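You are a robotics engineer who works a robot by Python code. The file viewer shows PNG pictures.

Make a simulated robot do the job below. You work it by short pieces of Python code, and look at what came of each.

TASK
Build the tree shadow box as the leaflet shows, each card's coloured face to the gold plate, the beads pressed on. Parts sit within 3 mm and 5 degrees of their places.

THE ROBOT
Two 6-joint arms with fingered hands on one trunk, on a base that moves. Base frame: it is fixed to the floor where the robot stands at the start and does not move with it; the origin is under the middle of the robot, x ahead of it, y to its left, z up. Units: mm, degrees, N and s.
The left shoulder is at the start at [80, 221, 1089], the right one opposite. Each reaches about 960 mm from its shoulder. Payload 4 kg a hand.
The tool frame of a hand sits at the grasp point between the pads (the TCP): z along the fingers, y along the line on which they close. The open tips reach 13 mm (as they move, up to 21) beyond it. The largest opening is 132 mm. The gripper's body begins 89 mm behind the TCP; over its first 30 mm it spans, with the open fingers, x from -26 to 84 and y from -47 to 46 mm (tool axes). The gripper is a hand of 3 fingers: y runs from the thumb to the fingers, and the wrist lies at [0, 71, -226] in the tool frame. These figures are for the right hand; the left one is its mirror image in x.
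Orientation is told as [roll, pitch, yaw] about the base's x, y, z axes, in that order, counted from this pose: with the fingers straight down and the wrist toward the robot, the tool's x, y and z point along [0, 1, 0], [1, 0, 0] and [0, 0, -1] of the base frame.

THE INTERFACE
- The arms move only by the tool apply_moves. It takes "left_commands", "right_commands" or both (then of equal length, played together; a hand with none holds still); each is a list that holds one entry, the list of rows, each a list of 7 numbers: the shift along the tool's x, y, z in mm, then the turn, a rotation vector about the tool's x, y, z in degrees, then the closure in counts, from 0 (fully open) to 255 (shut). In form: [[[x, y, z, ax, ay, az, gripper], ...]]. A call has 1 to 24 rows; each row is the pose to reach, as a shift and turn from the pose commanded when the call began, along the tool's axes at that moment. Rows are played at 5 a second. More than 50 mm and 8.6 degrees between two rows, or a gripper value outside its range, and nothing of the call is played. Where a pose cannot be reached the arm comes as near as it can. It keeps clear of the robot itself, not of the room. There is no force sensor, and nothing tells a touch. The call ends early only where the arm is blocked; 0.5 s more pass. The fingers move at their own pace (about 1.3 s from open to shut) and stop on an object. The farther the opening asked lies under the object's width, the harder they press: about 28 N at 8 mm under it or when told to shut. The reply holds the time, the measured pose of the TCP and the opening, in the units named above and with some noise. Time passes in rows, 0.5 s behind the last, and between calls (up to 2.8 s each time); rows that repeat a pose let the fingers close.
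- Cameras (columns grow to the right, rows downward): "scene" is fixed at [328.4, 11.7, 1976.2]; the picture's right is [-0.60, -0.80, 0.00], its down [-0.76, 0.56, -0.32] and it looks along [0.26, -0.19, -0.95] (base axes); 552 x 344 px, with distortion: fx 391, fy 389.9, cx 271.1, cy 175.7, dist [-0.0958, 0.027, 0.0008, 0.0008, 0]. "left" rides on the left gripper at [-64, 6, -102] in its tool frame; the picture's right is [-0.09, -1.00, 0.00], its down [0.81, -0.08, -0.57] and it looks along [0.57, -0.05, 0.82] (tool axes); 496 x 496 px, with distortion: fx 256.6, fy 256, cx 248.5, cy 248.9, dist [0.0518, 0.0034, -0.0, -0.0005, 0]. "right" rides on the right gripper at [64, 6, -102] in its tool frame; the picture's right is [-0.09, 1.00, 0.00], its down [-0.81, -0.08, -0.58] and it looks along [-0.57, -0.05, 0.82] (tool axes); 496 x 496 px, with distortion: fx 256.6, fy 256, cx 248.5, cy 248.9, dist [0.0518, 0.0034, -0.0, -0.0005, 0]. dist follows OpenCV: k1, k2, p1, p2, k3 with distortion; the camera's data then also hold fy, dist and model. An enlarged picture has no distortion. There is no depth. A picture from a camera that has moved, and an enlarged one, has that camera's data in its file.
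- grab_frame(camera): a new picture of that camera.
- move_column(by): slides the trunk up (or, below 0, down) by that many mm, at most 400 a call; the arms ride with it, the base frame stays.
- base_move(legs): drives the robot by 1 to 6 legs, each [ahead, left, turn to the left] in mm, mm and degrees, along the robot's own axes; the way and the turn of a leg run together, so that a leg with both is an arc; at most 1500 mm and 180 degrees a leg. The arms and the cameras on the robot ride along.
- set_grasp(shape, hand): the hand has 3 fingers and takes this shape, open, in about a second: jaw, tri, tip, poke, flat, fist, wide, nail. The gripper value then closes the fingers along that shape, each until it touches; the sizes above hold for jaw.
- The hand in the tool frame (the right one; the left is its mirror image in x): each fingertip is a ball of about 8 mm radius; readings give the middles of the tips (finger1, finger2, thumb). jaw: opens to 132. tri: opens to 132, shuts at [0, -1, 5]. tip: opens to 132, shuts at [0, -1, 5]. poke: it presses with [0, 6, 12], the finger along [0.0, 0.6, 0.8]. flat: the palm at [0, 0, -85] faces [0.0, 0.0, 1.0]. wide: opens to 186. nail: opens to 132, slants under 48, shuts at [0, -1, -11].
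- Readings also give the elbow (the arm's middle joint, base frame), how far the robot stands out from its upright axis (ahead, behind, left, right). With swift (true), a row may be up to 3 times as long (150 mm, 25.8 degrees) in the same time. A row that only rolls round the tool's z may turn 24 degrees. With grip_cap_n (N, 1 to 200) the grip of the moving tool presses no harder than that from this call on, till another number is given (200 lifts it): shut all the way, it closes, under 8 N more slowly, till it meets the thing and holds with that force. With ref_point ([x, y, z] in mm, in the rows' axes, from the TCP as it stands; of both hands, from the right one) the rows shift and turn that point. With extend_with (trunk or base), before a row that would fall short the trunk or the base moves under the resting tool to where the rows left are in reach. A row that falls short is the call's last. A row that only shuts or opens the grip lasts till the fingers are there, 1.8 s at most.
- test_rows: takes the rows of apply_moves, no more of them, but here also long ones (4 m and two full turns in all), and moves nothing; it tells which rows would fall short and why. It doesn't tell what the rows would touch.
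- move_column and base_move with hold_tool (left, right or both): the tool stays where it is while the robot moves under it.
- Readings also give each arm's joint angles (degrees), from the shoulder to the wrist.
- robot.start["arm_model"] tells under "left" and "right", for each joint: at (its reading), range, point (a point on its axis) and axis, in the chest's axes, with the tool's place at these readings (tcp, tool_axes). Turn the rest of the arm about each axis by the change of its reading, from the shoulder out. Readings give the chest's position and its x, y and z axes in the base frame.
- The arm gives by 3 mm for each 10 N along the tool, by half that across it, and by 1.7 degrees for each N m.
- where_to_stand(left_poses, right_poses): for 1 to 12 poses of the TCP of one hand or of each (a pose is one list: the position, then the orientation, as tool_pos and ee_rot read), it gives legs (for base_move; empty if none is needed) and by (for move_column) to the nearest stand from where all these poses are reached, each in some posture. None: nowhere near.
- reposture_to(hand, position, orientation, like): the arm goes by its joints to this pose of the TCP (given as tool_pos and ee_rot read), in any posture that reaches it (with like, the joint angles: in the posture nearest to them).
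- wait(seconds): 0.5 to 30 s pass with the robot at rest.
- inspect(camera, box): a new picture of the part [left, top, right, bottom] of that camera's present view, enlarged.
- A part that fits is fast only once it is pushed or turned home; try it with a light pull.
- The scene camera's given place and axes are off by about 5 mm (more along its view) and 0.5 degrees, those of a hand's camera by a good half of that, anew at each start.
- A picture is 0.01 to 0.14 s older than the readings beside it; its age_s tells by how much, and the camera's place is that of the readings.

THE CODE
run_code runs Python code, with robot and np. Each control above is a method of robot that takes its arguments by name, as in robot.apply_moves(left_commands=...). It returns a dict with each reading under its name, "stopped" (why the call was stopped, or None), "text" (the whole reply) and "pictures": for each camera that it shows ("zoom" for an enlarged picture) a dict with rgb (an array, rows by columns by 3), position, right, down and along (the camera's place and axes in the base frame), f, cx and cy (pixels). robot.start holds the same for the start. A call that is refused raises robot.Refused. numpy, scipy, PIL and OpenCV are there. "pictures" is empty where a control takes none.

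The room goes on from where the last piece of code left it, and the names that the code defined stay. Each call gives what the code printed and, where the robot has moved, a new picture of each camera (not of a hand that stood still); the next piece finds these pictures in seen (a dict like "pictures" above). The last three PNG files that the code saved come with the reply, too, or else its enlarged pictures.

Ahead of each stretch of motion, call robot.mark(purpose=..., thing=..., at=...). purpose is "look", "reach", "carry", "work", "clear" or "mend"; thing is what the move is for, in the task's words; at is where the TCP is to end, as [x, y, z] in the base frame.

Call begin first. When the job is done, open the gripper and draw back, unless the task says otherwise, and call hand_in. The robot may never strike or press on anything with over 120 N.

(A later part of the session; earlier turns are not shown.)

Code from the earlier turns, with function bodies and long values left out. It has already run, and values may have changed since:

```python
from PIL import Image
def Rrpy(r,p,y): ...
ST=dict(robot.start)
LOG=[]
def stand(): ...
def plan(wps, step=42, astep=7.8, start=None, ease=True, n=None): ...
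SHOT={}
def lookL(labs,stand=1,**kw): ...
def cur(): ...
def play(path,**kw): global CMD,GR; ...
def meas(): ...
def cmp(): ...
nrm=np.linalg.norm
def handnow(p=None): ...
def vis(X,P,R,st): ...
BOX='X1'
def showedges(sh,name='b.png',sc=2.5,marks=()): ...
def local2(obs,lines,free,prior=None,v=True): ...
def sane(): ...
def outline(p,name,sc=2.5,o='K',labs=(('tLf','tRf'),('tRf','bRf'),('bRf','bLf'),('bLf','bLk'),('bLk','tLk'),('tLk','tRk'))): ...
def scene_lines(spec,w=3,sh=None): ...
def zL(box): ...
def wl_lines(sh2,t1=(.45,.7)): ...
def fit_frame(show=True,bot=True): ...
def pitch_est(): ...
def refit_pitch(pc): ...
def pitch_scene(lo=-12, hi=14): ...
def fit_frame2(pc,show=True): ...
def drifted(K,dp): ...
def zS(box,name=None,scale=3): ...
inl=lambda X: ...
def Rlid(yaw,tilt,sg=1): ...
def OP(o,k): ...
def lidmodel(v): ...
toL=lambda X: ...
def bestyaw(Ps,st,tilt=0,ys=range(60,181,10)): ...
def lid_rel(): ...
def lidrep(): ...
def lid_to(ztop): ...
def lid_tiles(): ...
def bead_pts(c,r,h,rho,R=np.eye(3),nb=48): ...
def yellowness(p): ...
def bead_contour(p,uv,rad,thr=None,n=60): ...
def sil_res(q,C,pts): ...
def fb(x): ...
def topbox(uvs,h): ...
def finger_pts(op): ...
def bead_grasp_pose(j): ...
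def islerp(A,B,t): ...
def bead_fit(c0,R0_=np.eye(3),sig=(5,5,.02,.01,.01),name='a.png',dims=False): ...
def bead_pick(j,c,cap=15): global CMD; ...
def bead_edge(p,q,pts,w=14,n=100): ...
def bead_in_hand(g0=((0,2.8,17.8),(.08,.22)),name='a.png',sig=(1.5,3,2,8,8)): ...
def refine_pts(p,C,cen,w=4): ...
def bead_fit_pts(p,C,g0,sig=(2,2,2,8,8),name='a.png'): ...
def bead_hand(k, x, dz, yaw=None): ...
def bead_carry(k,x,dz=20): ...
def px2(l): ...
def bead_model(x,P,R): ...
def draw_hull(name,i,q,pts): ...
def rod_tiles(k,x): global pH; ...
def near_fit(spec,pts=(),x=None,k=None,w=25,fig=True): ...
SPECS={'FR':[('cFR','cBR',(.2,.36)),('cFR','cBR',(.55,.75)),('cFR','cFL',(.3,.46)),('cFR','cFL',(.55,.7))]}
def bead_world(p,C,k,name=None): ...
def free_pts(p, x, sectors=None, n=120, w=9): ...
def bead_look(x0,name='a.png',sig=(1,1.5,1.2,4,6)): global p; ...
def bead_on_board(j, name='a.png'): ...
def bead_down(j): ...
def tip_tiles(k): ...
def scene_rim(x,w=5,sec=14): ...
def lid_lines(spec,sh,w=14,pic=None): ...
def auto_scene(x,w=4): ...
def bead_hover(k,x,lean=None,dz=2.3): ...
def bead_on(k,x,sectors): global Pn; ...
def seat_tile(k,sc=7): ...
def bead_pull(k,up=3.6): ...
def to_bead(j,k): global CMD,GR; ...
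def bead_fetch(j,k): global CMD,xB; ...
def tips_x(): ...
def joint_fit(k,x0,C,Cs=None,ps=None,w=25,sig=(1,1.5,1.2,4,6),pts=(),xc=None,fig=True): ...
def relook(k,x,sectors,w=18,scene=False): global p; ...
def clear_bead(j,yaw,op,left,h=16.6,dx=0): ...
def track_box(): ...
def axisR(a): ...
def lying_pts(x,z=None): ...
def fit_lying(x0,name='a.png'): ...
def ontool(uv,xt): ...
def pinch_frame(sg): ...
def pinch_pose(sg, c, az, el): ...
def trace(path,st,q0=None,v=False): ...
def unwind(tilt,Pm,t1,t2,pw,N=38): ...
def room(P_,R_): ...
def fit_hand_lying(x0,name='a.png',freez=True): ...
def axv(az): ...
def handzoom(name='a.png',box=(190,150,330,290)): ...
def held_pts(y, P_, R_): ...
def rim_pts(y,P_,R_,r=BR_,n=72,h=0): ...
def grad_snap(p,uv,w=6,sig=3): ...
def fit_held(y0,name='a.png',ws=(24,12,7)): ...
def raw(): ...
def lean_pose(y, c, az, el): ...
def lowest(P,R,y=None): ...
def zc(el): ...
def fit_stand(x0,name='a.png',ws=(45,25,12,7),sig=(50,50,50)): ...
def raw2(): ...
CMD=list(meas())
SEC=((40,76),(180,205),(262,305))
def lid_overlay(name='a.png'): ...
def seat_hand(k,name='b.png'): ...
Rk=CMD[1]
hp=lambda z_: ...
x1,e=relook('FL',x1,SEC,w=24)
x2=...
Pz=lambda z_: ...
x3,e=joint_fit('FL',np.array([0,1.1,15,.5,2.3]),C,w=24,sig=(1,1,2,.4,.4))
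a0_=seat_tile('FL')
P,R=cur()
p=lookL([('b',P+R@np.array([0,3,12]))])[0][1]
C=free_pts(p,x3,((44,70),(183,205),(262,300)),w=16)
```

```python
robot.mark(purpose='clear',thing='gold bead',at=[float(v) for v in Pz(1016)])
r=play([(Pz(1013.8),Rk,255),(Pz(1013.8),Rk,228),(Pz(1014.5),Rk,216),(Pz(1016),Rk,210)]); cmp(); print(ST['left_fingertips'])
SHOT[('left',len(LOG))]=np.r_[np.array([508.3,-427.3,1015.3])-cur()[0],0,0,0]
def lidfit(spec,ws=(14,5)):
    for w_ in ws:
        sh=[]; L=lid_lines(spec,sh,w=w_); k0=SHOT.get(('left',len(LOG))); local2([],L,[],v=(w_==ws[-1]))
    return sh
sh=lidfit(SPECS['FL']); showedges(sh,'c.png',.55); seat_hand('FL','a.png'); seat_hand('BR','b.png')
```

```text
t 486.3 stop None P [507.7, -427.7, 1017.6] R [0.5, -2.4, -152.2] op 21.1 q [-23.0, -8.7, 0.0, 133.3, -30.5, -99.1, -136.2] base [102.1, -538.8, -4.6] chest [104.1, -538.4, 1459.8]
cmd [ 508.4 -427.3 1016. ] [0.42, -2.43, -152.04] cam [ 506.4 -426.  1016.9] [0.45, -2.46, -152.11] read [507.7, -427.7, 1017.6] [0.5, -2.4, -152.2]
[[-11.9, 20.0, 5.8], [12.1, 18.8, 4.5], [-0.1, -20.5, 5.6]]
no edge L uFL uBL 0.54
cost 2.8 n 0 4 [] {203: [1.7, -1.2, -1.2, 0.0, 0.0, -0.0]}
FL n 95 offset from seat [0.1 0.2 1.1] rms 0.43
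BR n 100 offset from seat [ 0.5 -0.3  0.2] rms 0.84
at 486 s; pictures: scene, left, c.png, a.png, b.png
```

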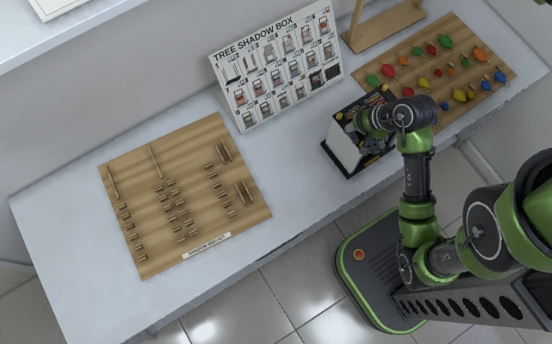

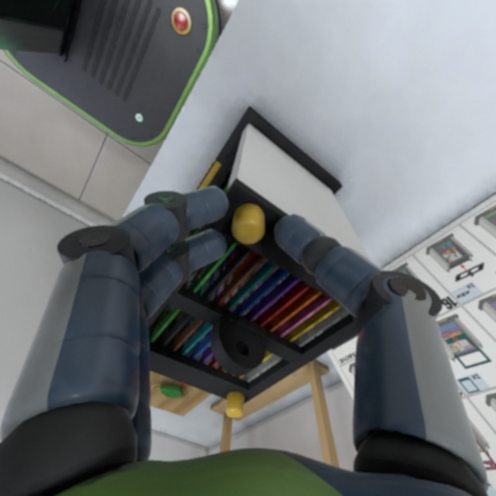

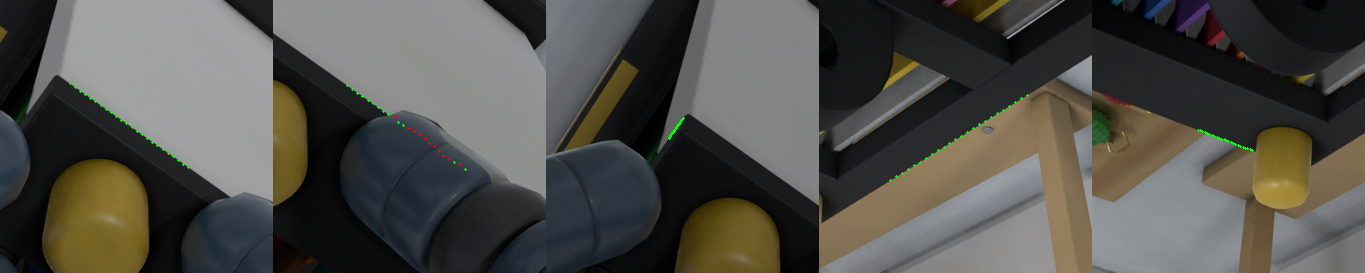

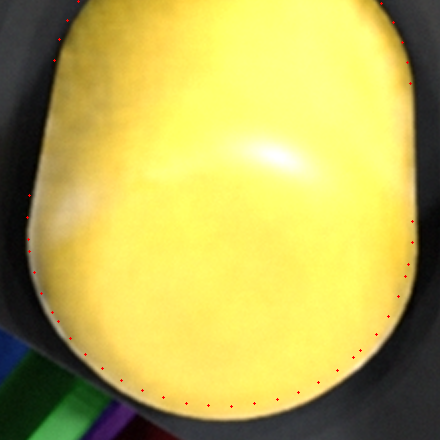

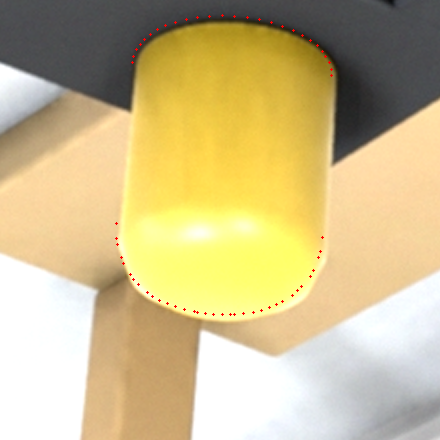

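```python
CMD=list(meas()); P0=CMD[0].copy(); Re=Rrpy(0,-6,-152)
wps=[(P0+[0,0,30],CMD[1],205),(P0+[5,70,52],Re,170),(np.array([530,-270,1070.]),Re,70),(np.array([535,-170,1060.]),Re,0)]
path=plan(wps,42,7,start=tuple(CMD)); print(len(path),trace(path,stand(),v=True))
print([vis(OP(BOX,'t'+k),path[-1][0],Re,stand()) for k in ('FL','FR','BL','BR')])
for p_ in path: print(p_[0].round(),round(p_[2]),room(p_[0],p_[1]).round())
```

```text
[ 507. -427. 1037.] 12 [ -22.   -7.  135.  -31. -102. -138.] [ 192. -321. 1083.]
[ 508. -404. 1062.] 9 [ -17.   -5.  138.  -28. -106. -145.] [ 206. -327. 1083.]
[ 511. -366. 1069.] 7 [  -9.   -4.  140.  -23. -107. -151.] [ 209. -327. 1083.]
[ 517. -328. 1070.] 7 [  -1.   -4.  140.  -19. -105. -157.] [ 211. -325. 1083.]
[ 527. -291. 1070.] 9 [   7.   -3.  138.  -15. -104. -162.] [ 220. -323. 1084.]
[ 531. -252. 1070.] 5 [  14.   -2.  137.  -10. -102. -167.] [ 227. -319. 1084.]
[ 534. -214. 1066.] 0 [  21.   -0.  135.   -6. -101. -172.] [ 234. -314. 1085.]
[ 535. -183. 1062.] -4 [  27.    1.  133.   -3.  -99. -176.] [ 240. -308. 1086.]
[ 535. -170. 1060.] -5 [  29.    1.  132.   -2.  -99. -177.] [ 242. -305. 1086.]
9 (np.float64(-5.2), 8, array([  28.8,    1.3,    0. ,  131.6,   -2.2,  -98.8, -177.2]))
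[48, 137, 43, 132]
[ 507. -427. 1037.] 207 [  6. 244. 348.]
[ 508. -404. 1062.] 189 [ 32. 268. 360.]
[ 511. -366. 1069.] 174 [ 51. 274. 364.]
[ 517. -328. 1070.] 137 [ 80. 275. 361.]
[ 527. -291. 1070.] 94 [113. 275. 356.]
[ 531. -252. 1070.] 58 [148. 275. 355.]
[ 534. -214. 1066.] 31 [184. 272. 354.]
[ 535. -183. 1062.] 9 [213. 267. 937.]
[ 535. -170. 1060.] 0 [226. 265. 937.]
at 486 s; pictures: none, as the robot has not moved
```

```python
wps=[(P0+[0,0,32],CMD[1],205),(P0+[5,70,48],Rrpy(0,-6,-146),170),(np.array([530,-270,1062.]),Rrpy(0,-8,-134),70),(np.array([535,-180,1055.]),Rrpy(0,-8,-122),0)]
path=plan(wps,36,7,start=tuple(CMD)); t_=trace(path,stand()); print(len(path),t_)
print([vis(OP(BOX,'t'+k),path[-1][0],path[-1][1],stand()) for k in ('FL','FR','BL','BR')],[(p_[0].round().tolist(),round(p_[2])) for p_ in path[:4]])
assert t_[0]>4 and nrm((path[0][0]-P0)[:2])<1.5
robot.mark(purpose='clear',thing='gold bead',at=[float(v) for v in path[-1][0]])
r=play(path,grip_cap_n=200)
Image.fromarray(np.hstack([seat_tile(k,5) for k in ('FL','FR','BL','BR')])).save('a.png')
g=robot.grab_frame(camera='scene')['pictures']['scene']
z=robot.inspect(camera='scene',box=[300,62,440,186])['pictures']['zoom']; Image.fromarray(z['rgb']).resize((int(z['rgb'].shape[1]*2.2),int(z['rgb'].shape[0]*2.2)),Image.BICUBIC).save('b.png')
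```

```text
10 (np.float64(7.3), 7, array([  24.1,    2.6,    0. ,  129.4,  -20.1, -104.9, -151.4]))
[35, 131, 23, 117] [([507.0, -427.0, 1034.0], 208), ([508.0, -413.0, 1058.0], 193), ([510.0, -381.0, 1064.0], 180), ([513.0, -348.0, 1065.0], 160)]
t 489.3 stop None P [537.8, -181.9, 1053.5] R [0.1, -7.8, -122.1] op 131.2 q [23.7, 2.4, 0.0, 129.8, -19.9, -105.0, -151.2] base [102.1, -538.8, -4.6] chest [104.9, -537.1, 1459.9]
at 489 s; pictures: scene, left, a.png, b.png
```

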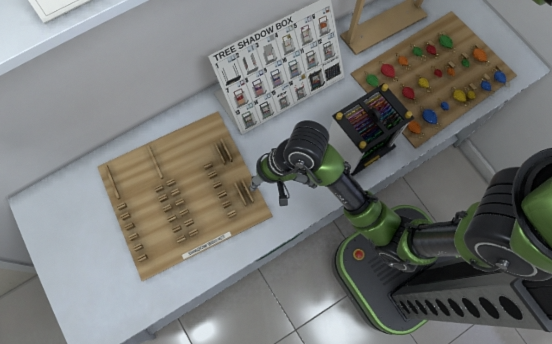

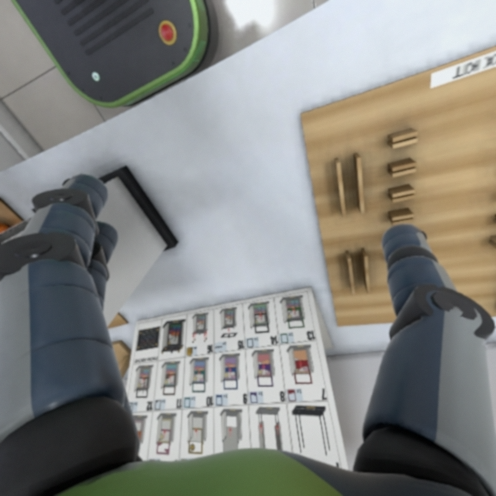

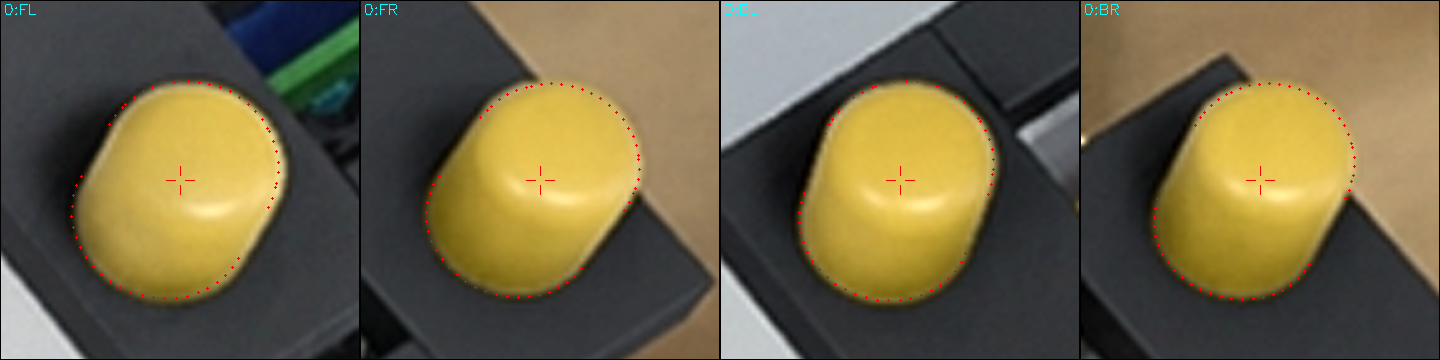

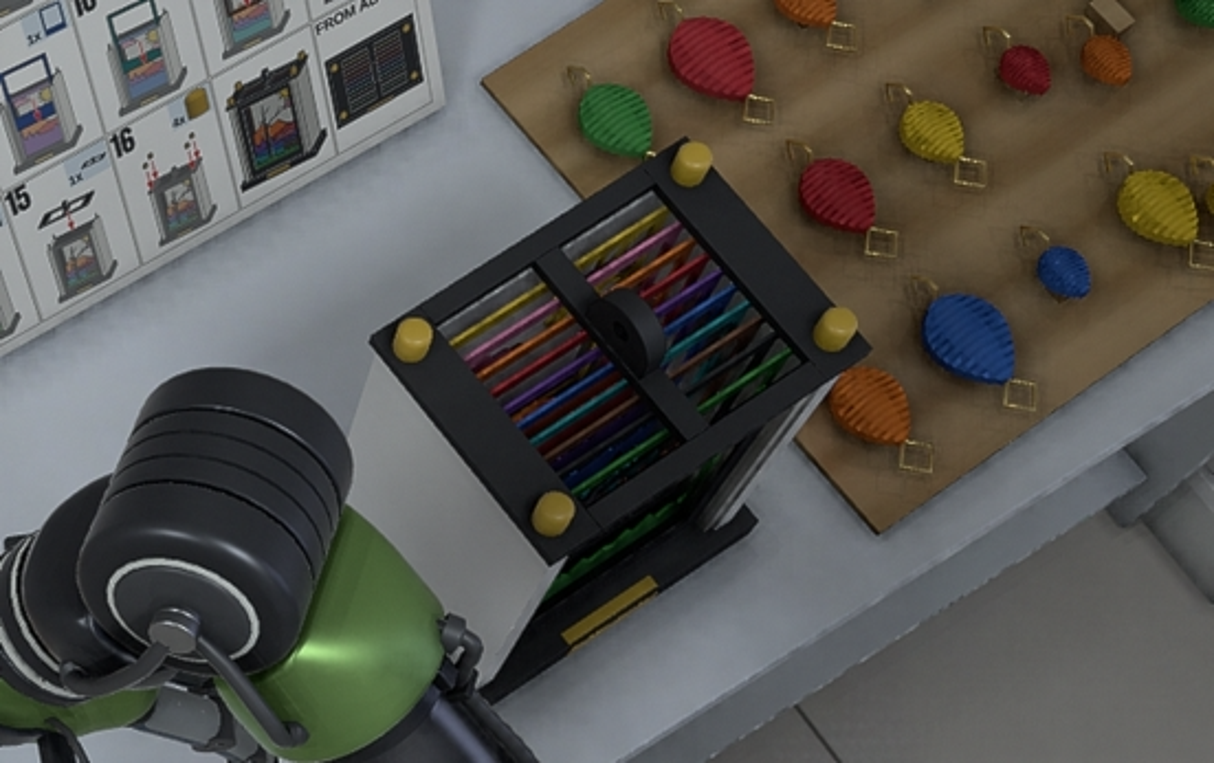

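```python
z=robot.inspect(camera='left',box=[128,312,204,364])['pictures']['zoom']['rgb']; z=np.rot90(z,2); Image.fromarray(np.clip(z*1.4,0,255).astype(np.uint8)).resize((z.shape[1]*2,z.shape[0]*2),Image.BICUBIC).save('a.png')
z=robot.inspect(camera='scene',box=[328,78,420,150])['pictures']['zoom']['rgb']; Image.fromarray(np.clip(z*1.5,0,255).astype(np.uint8)).resize((z.shape[1]*2,z.shape[0]*2),Image.BICUBIC).save('b.png')
print(ST['left_opening'],ST['right_opening'])
```

```text
131.2 131.8
at 489 s; pictures: a.png, b.png
```

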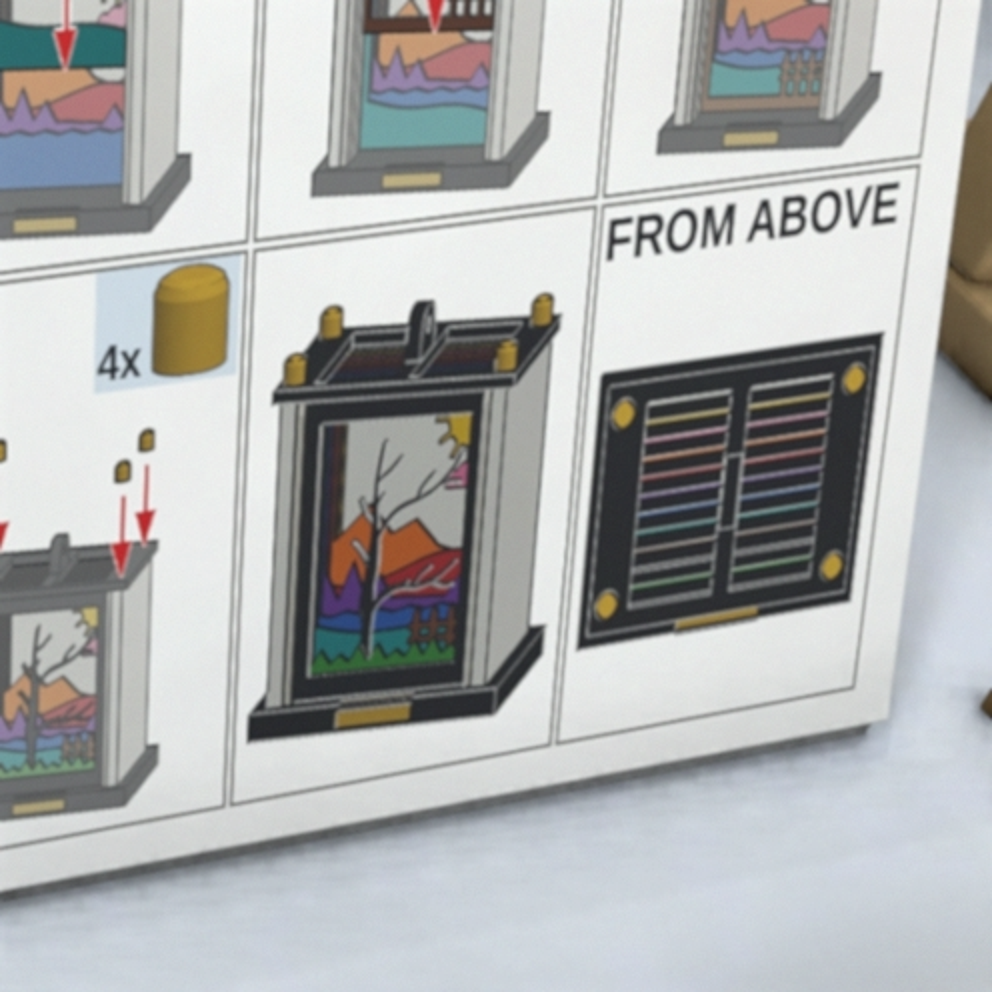

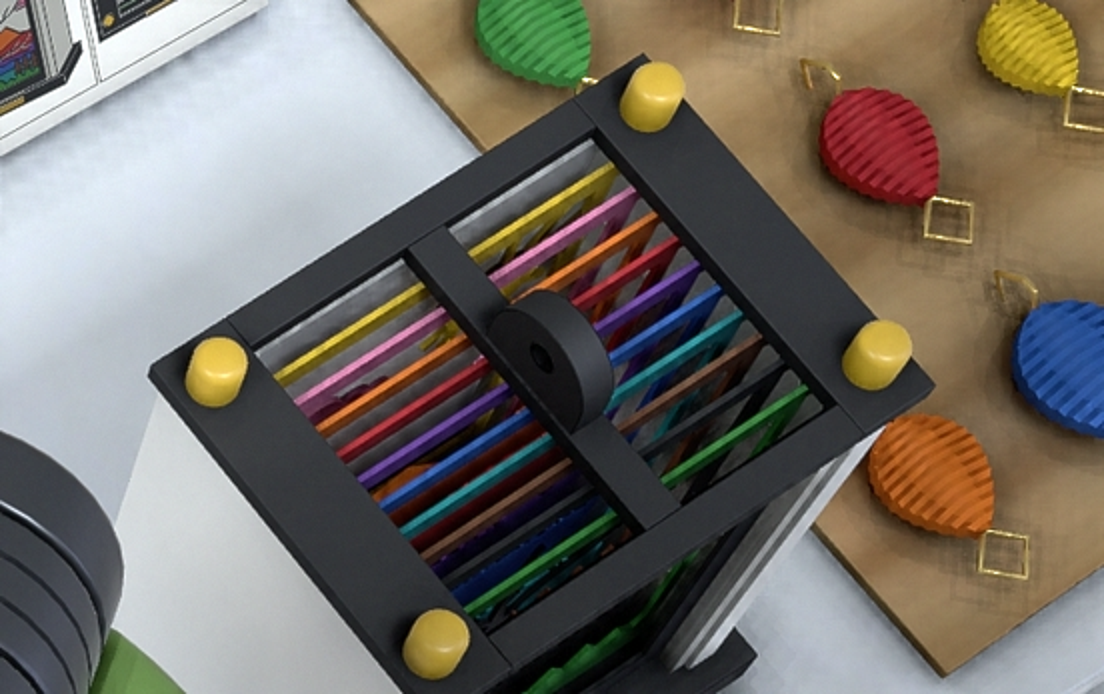

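Request:
hand_in()

```text
Handed in.
```

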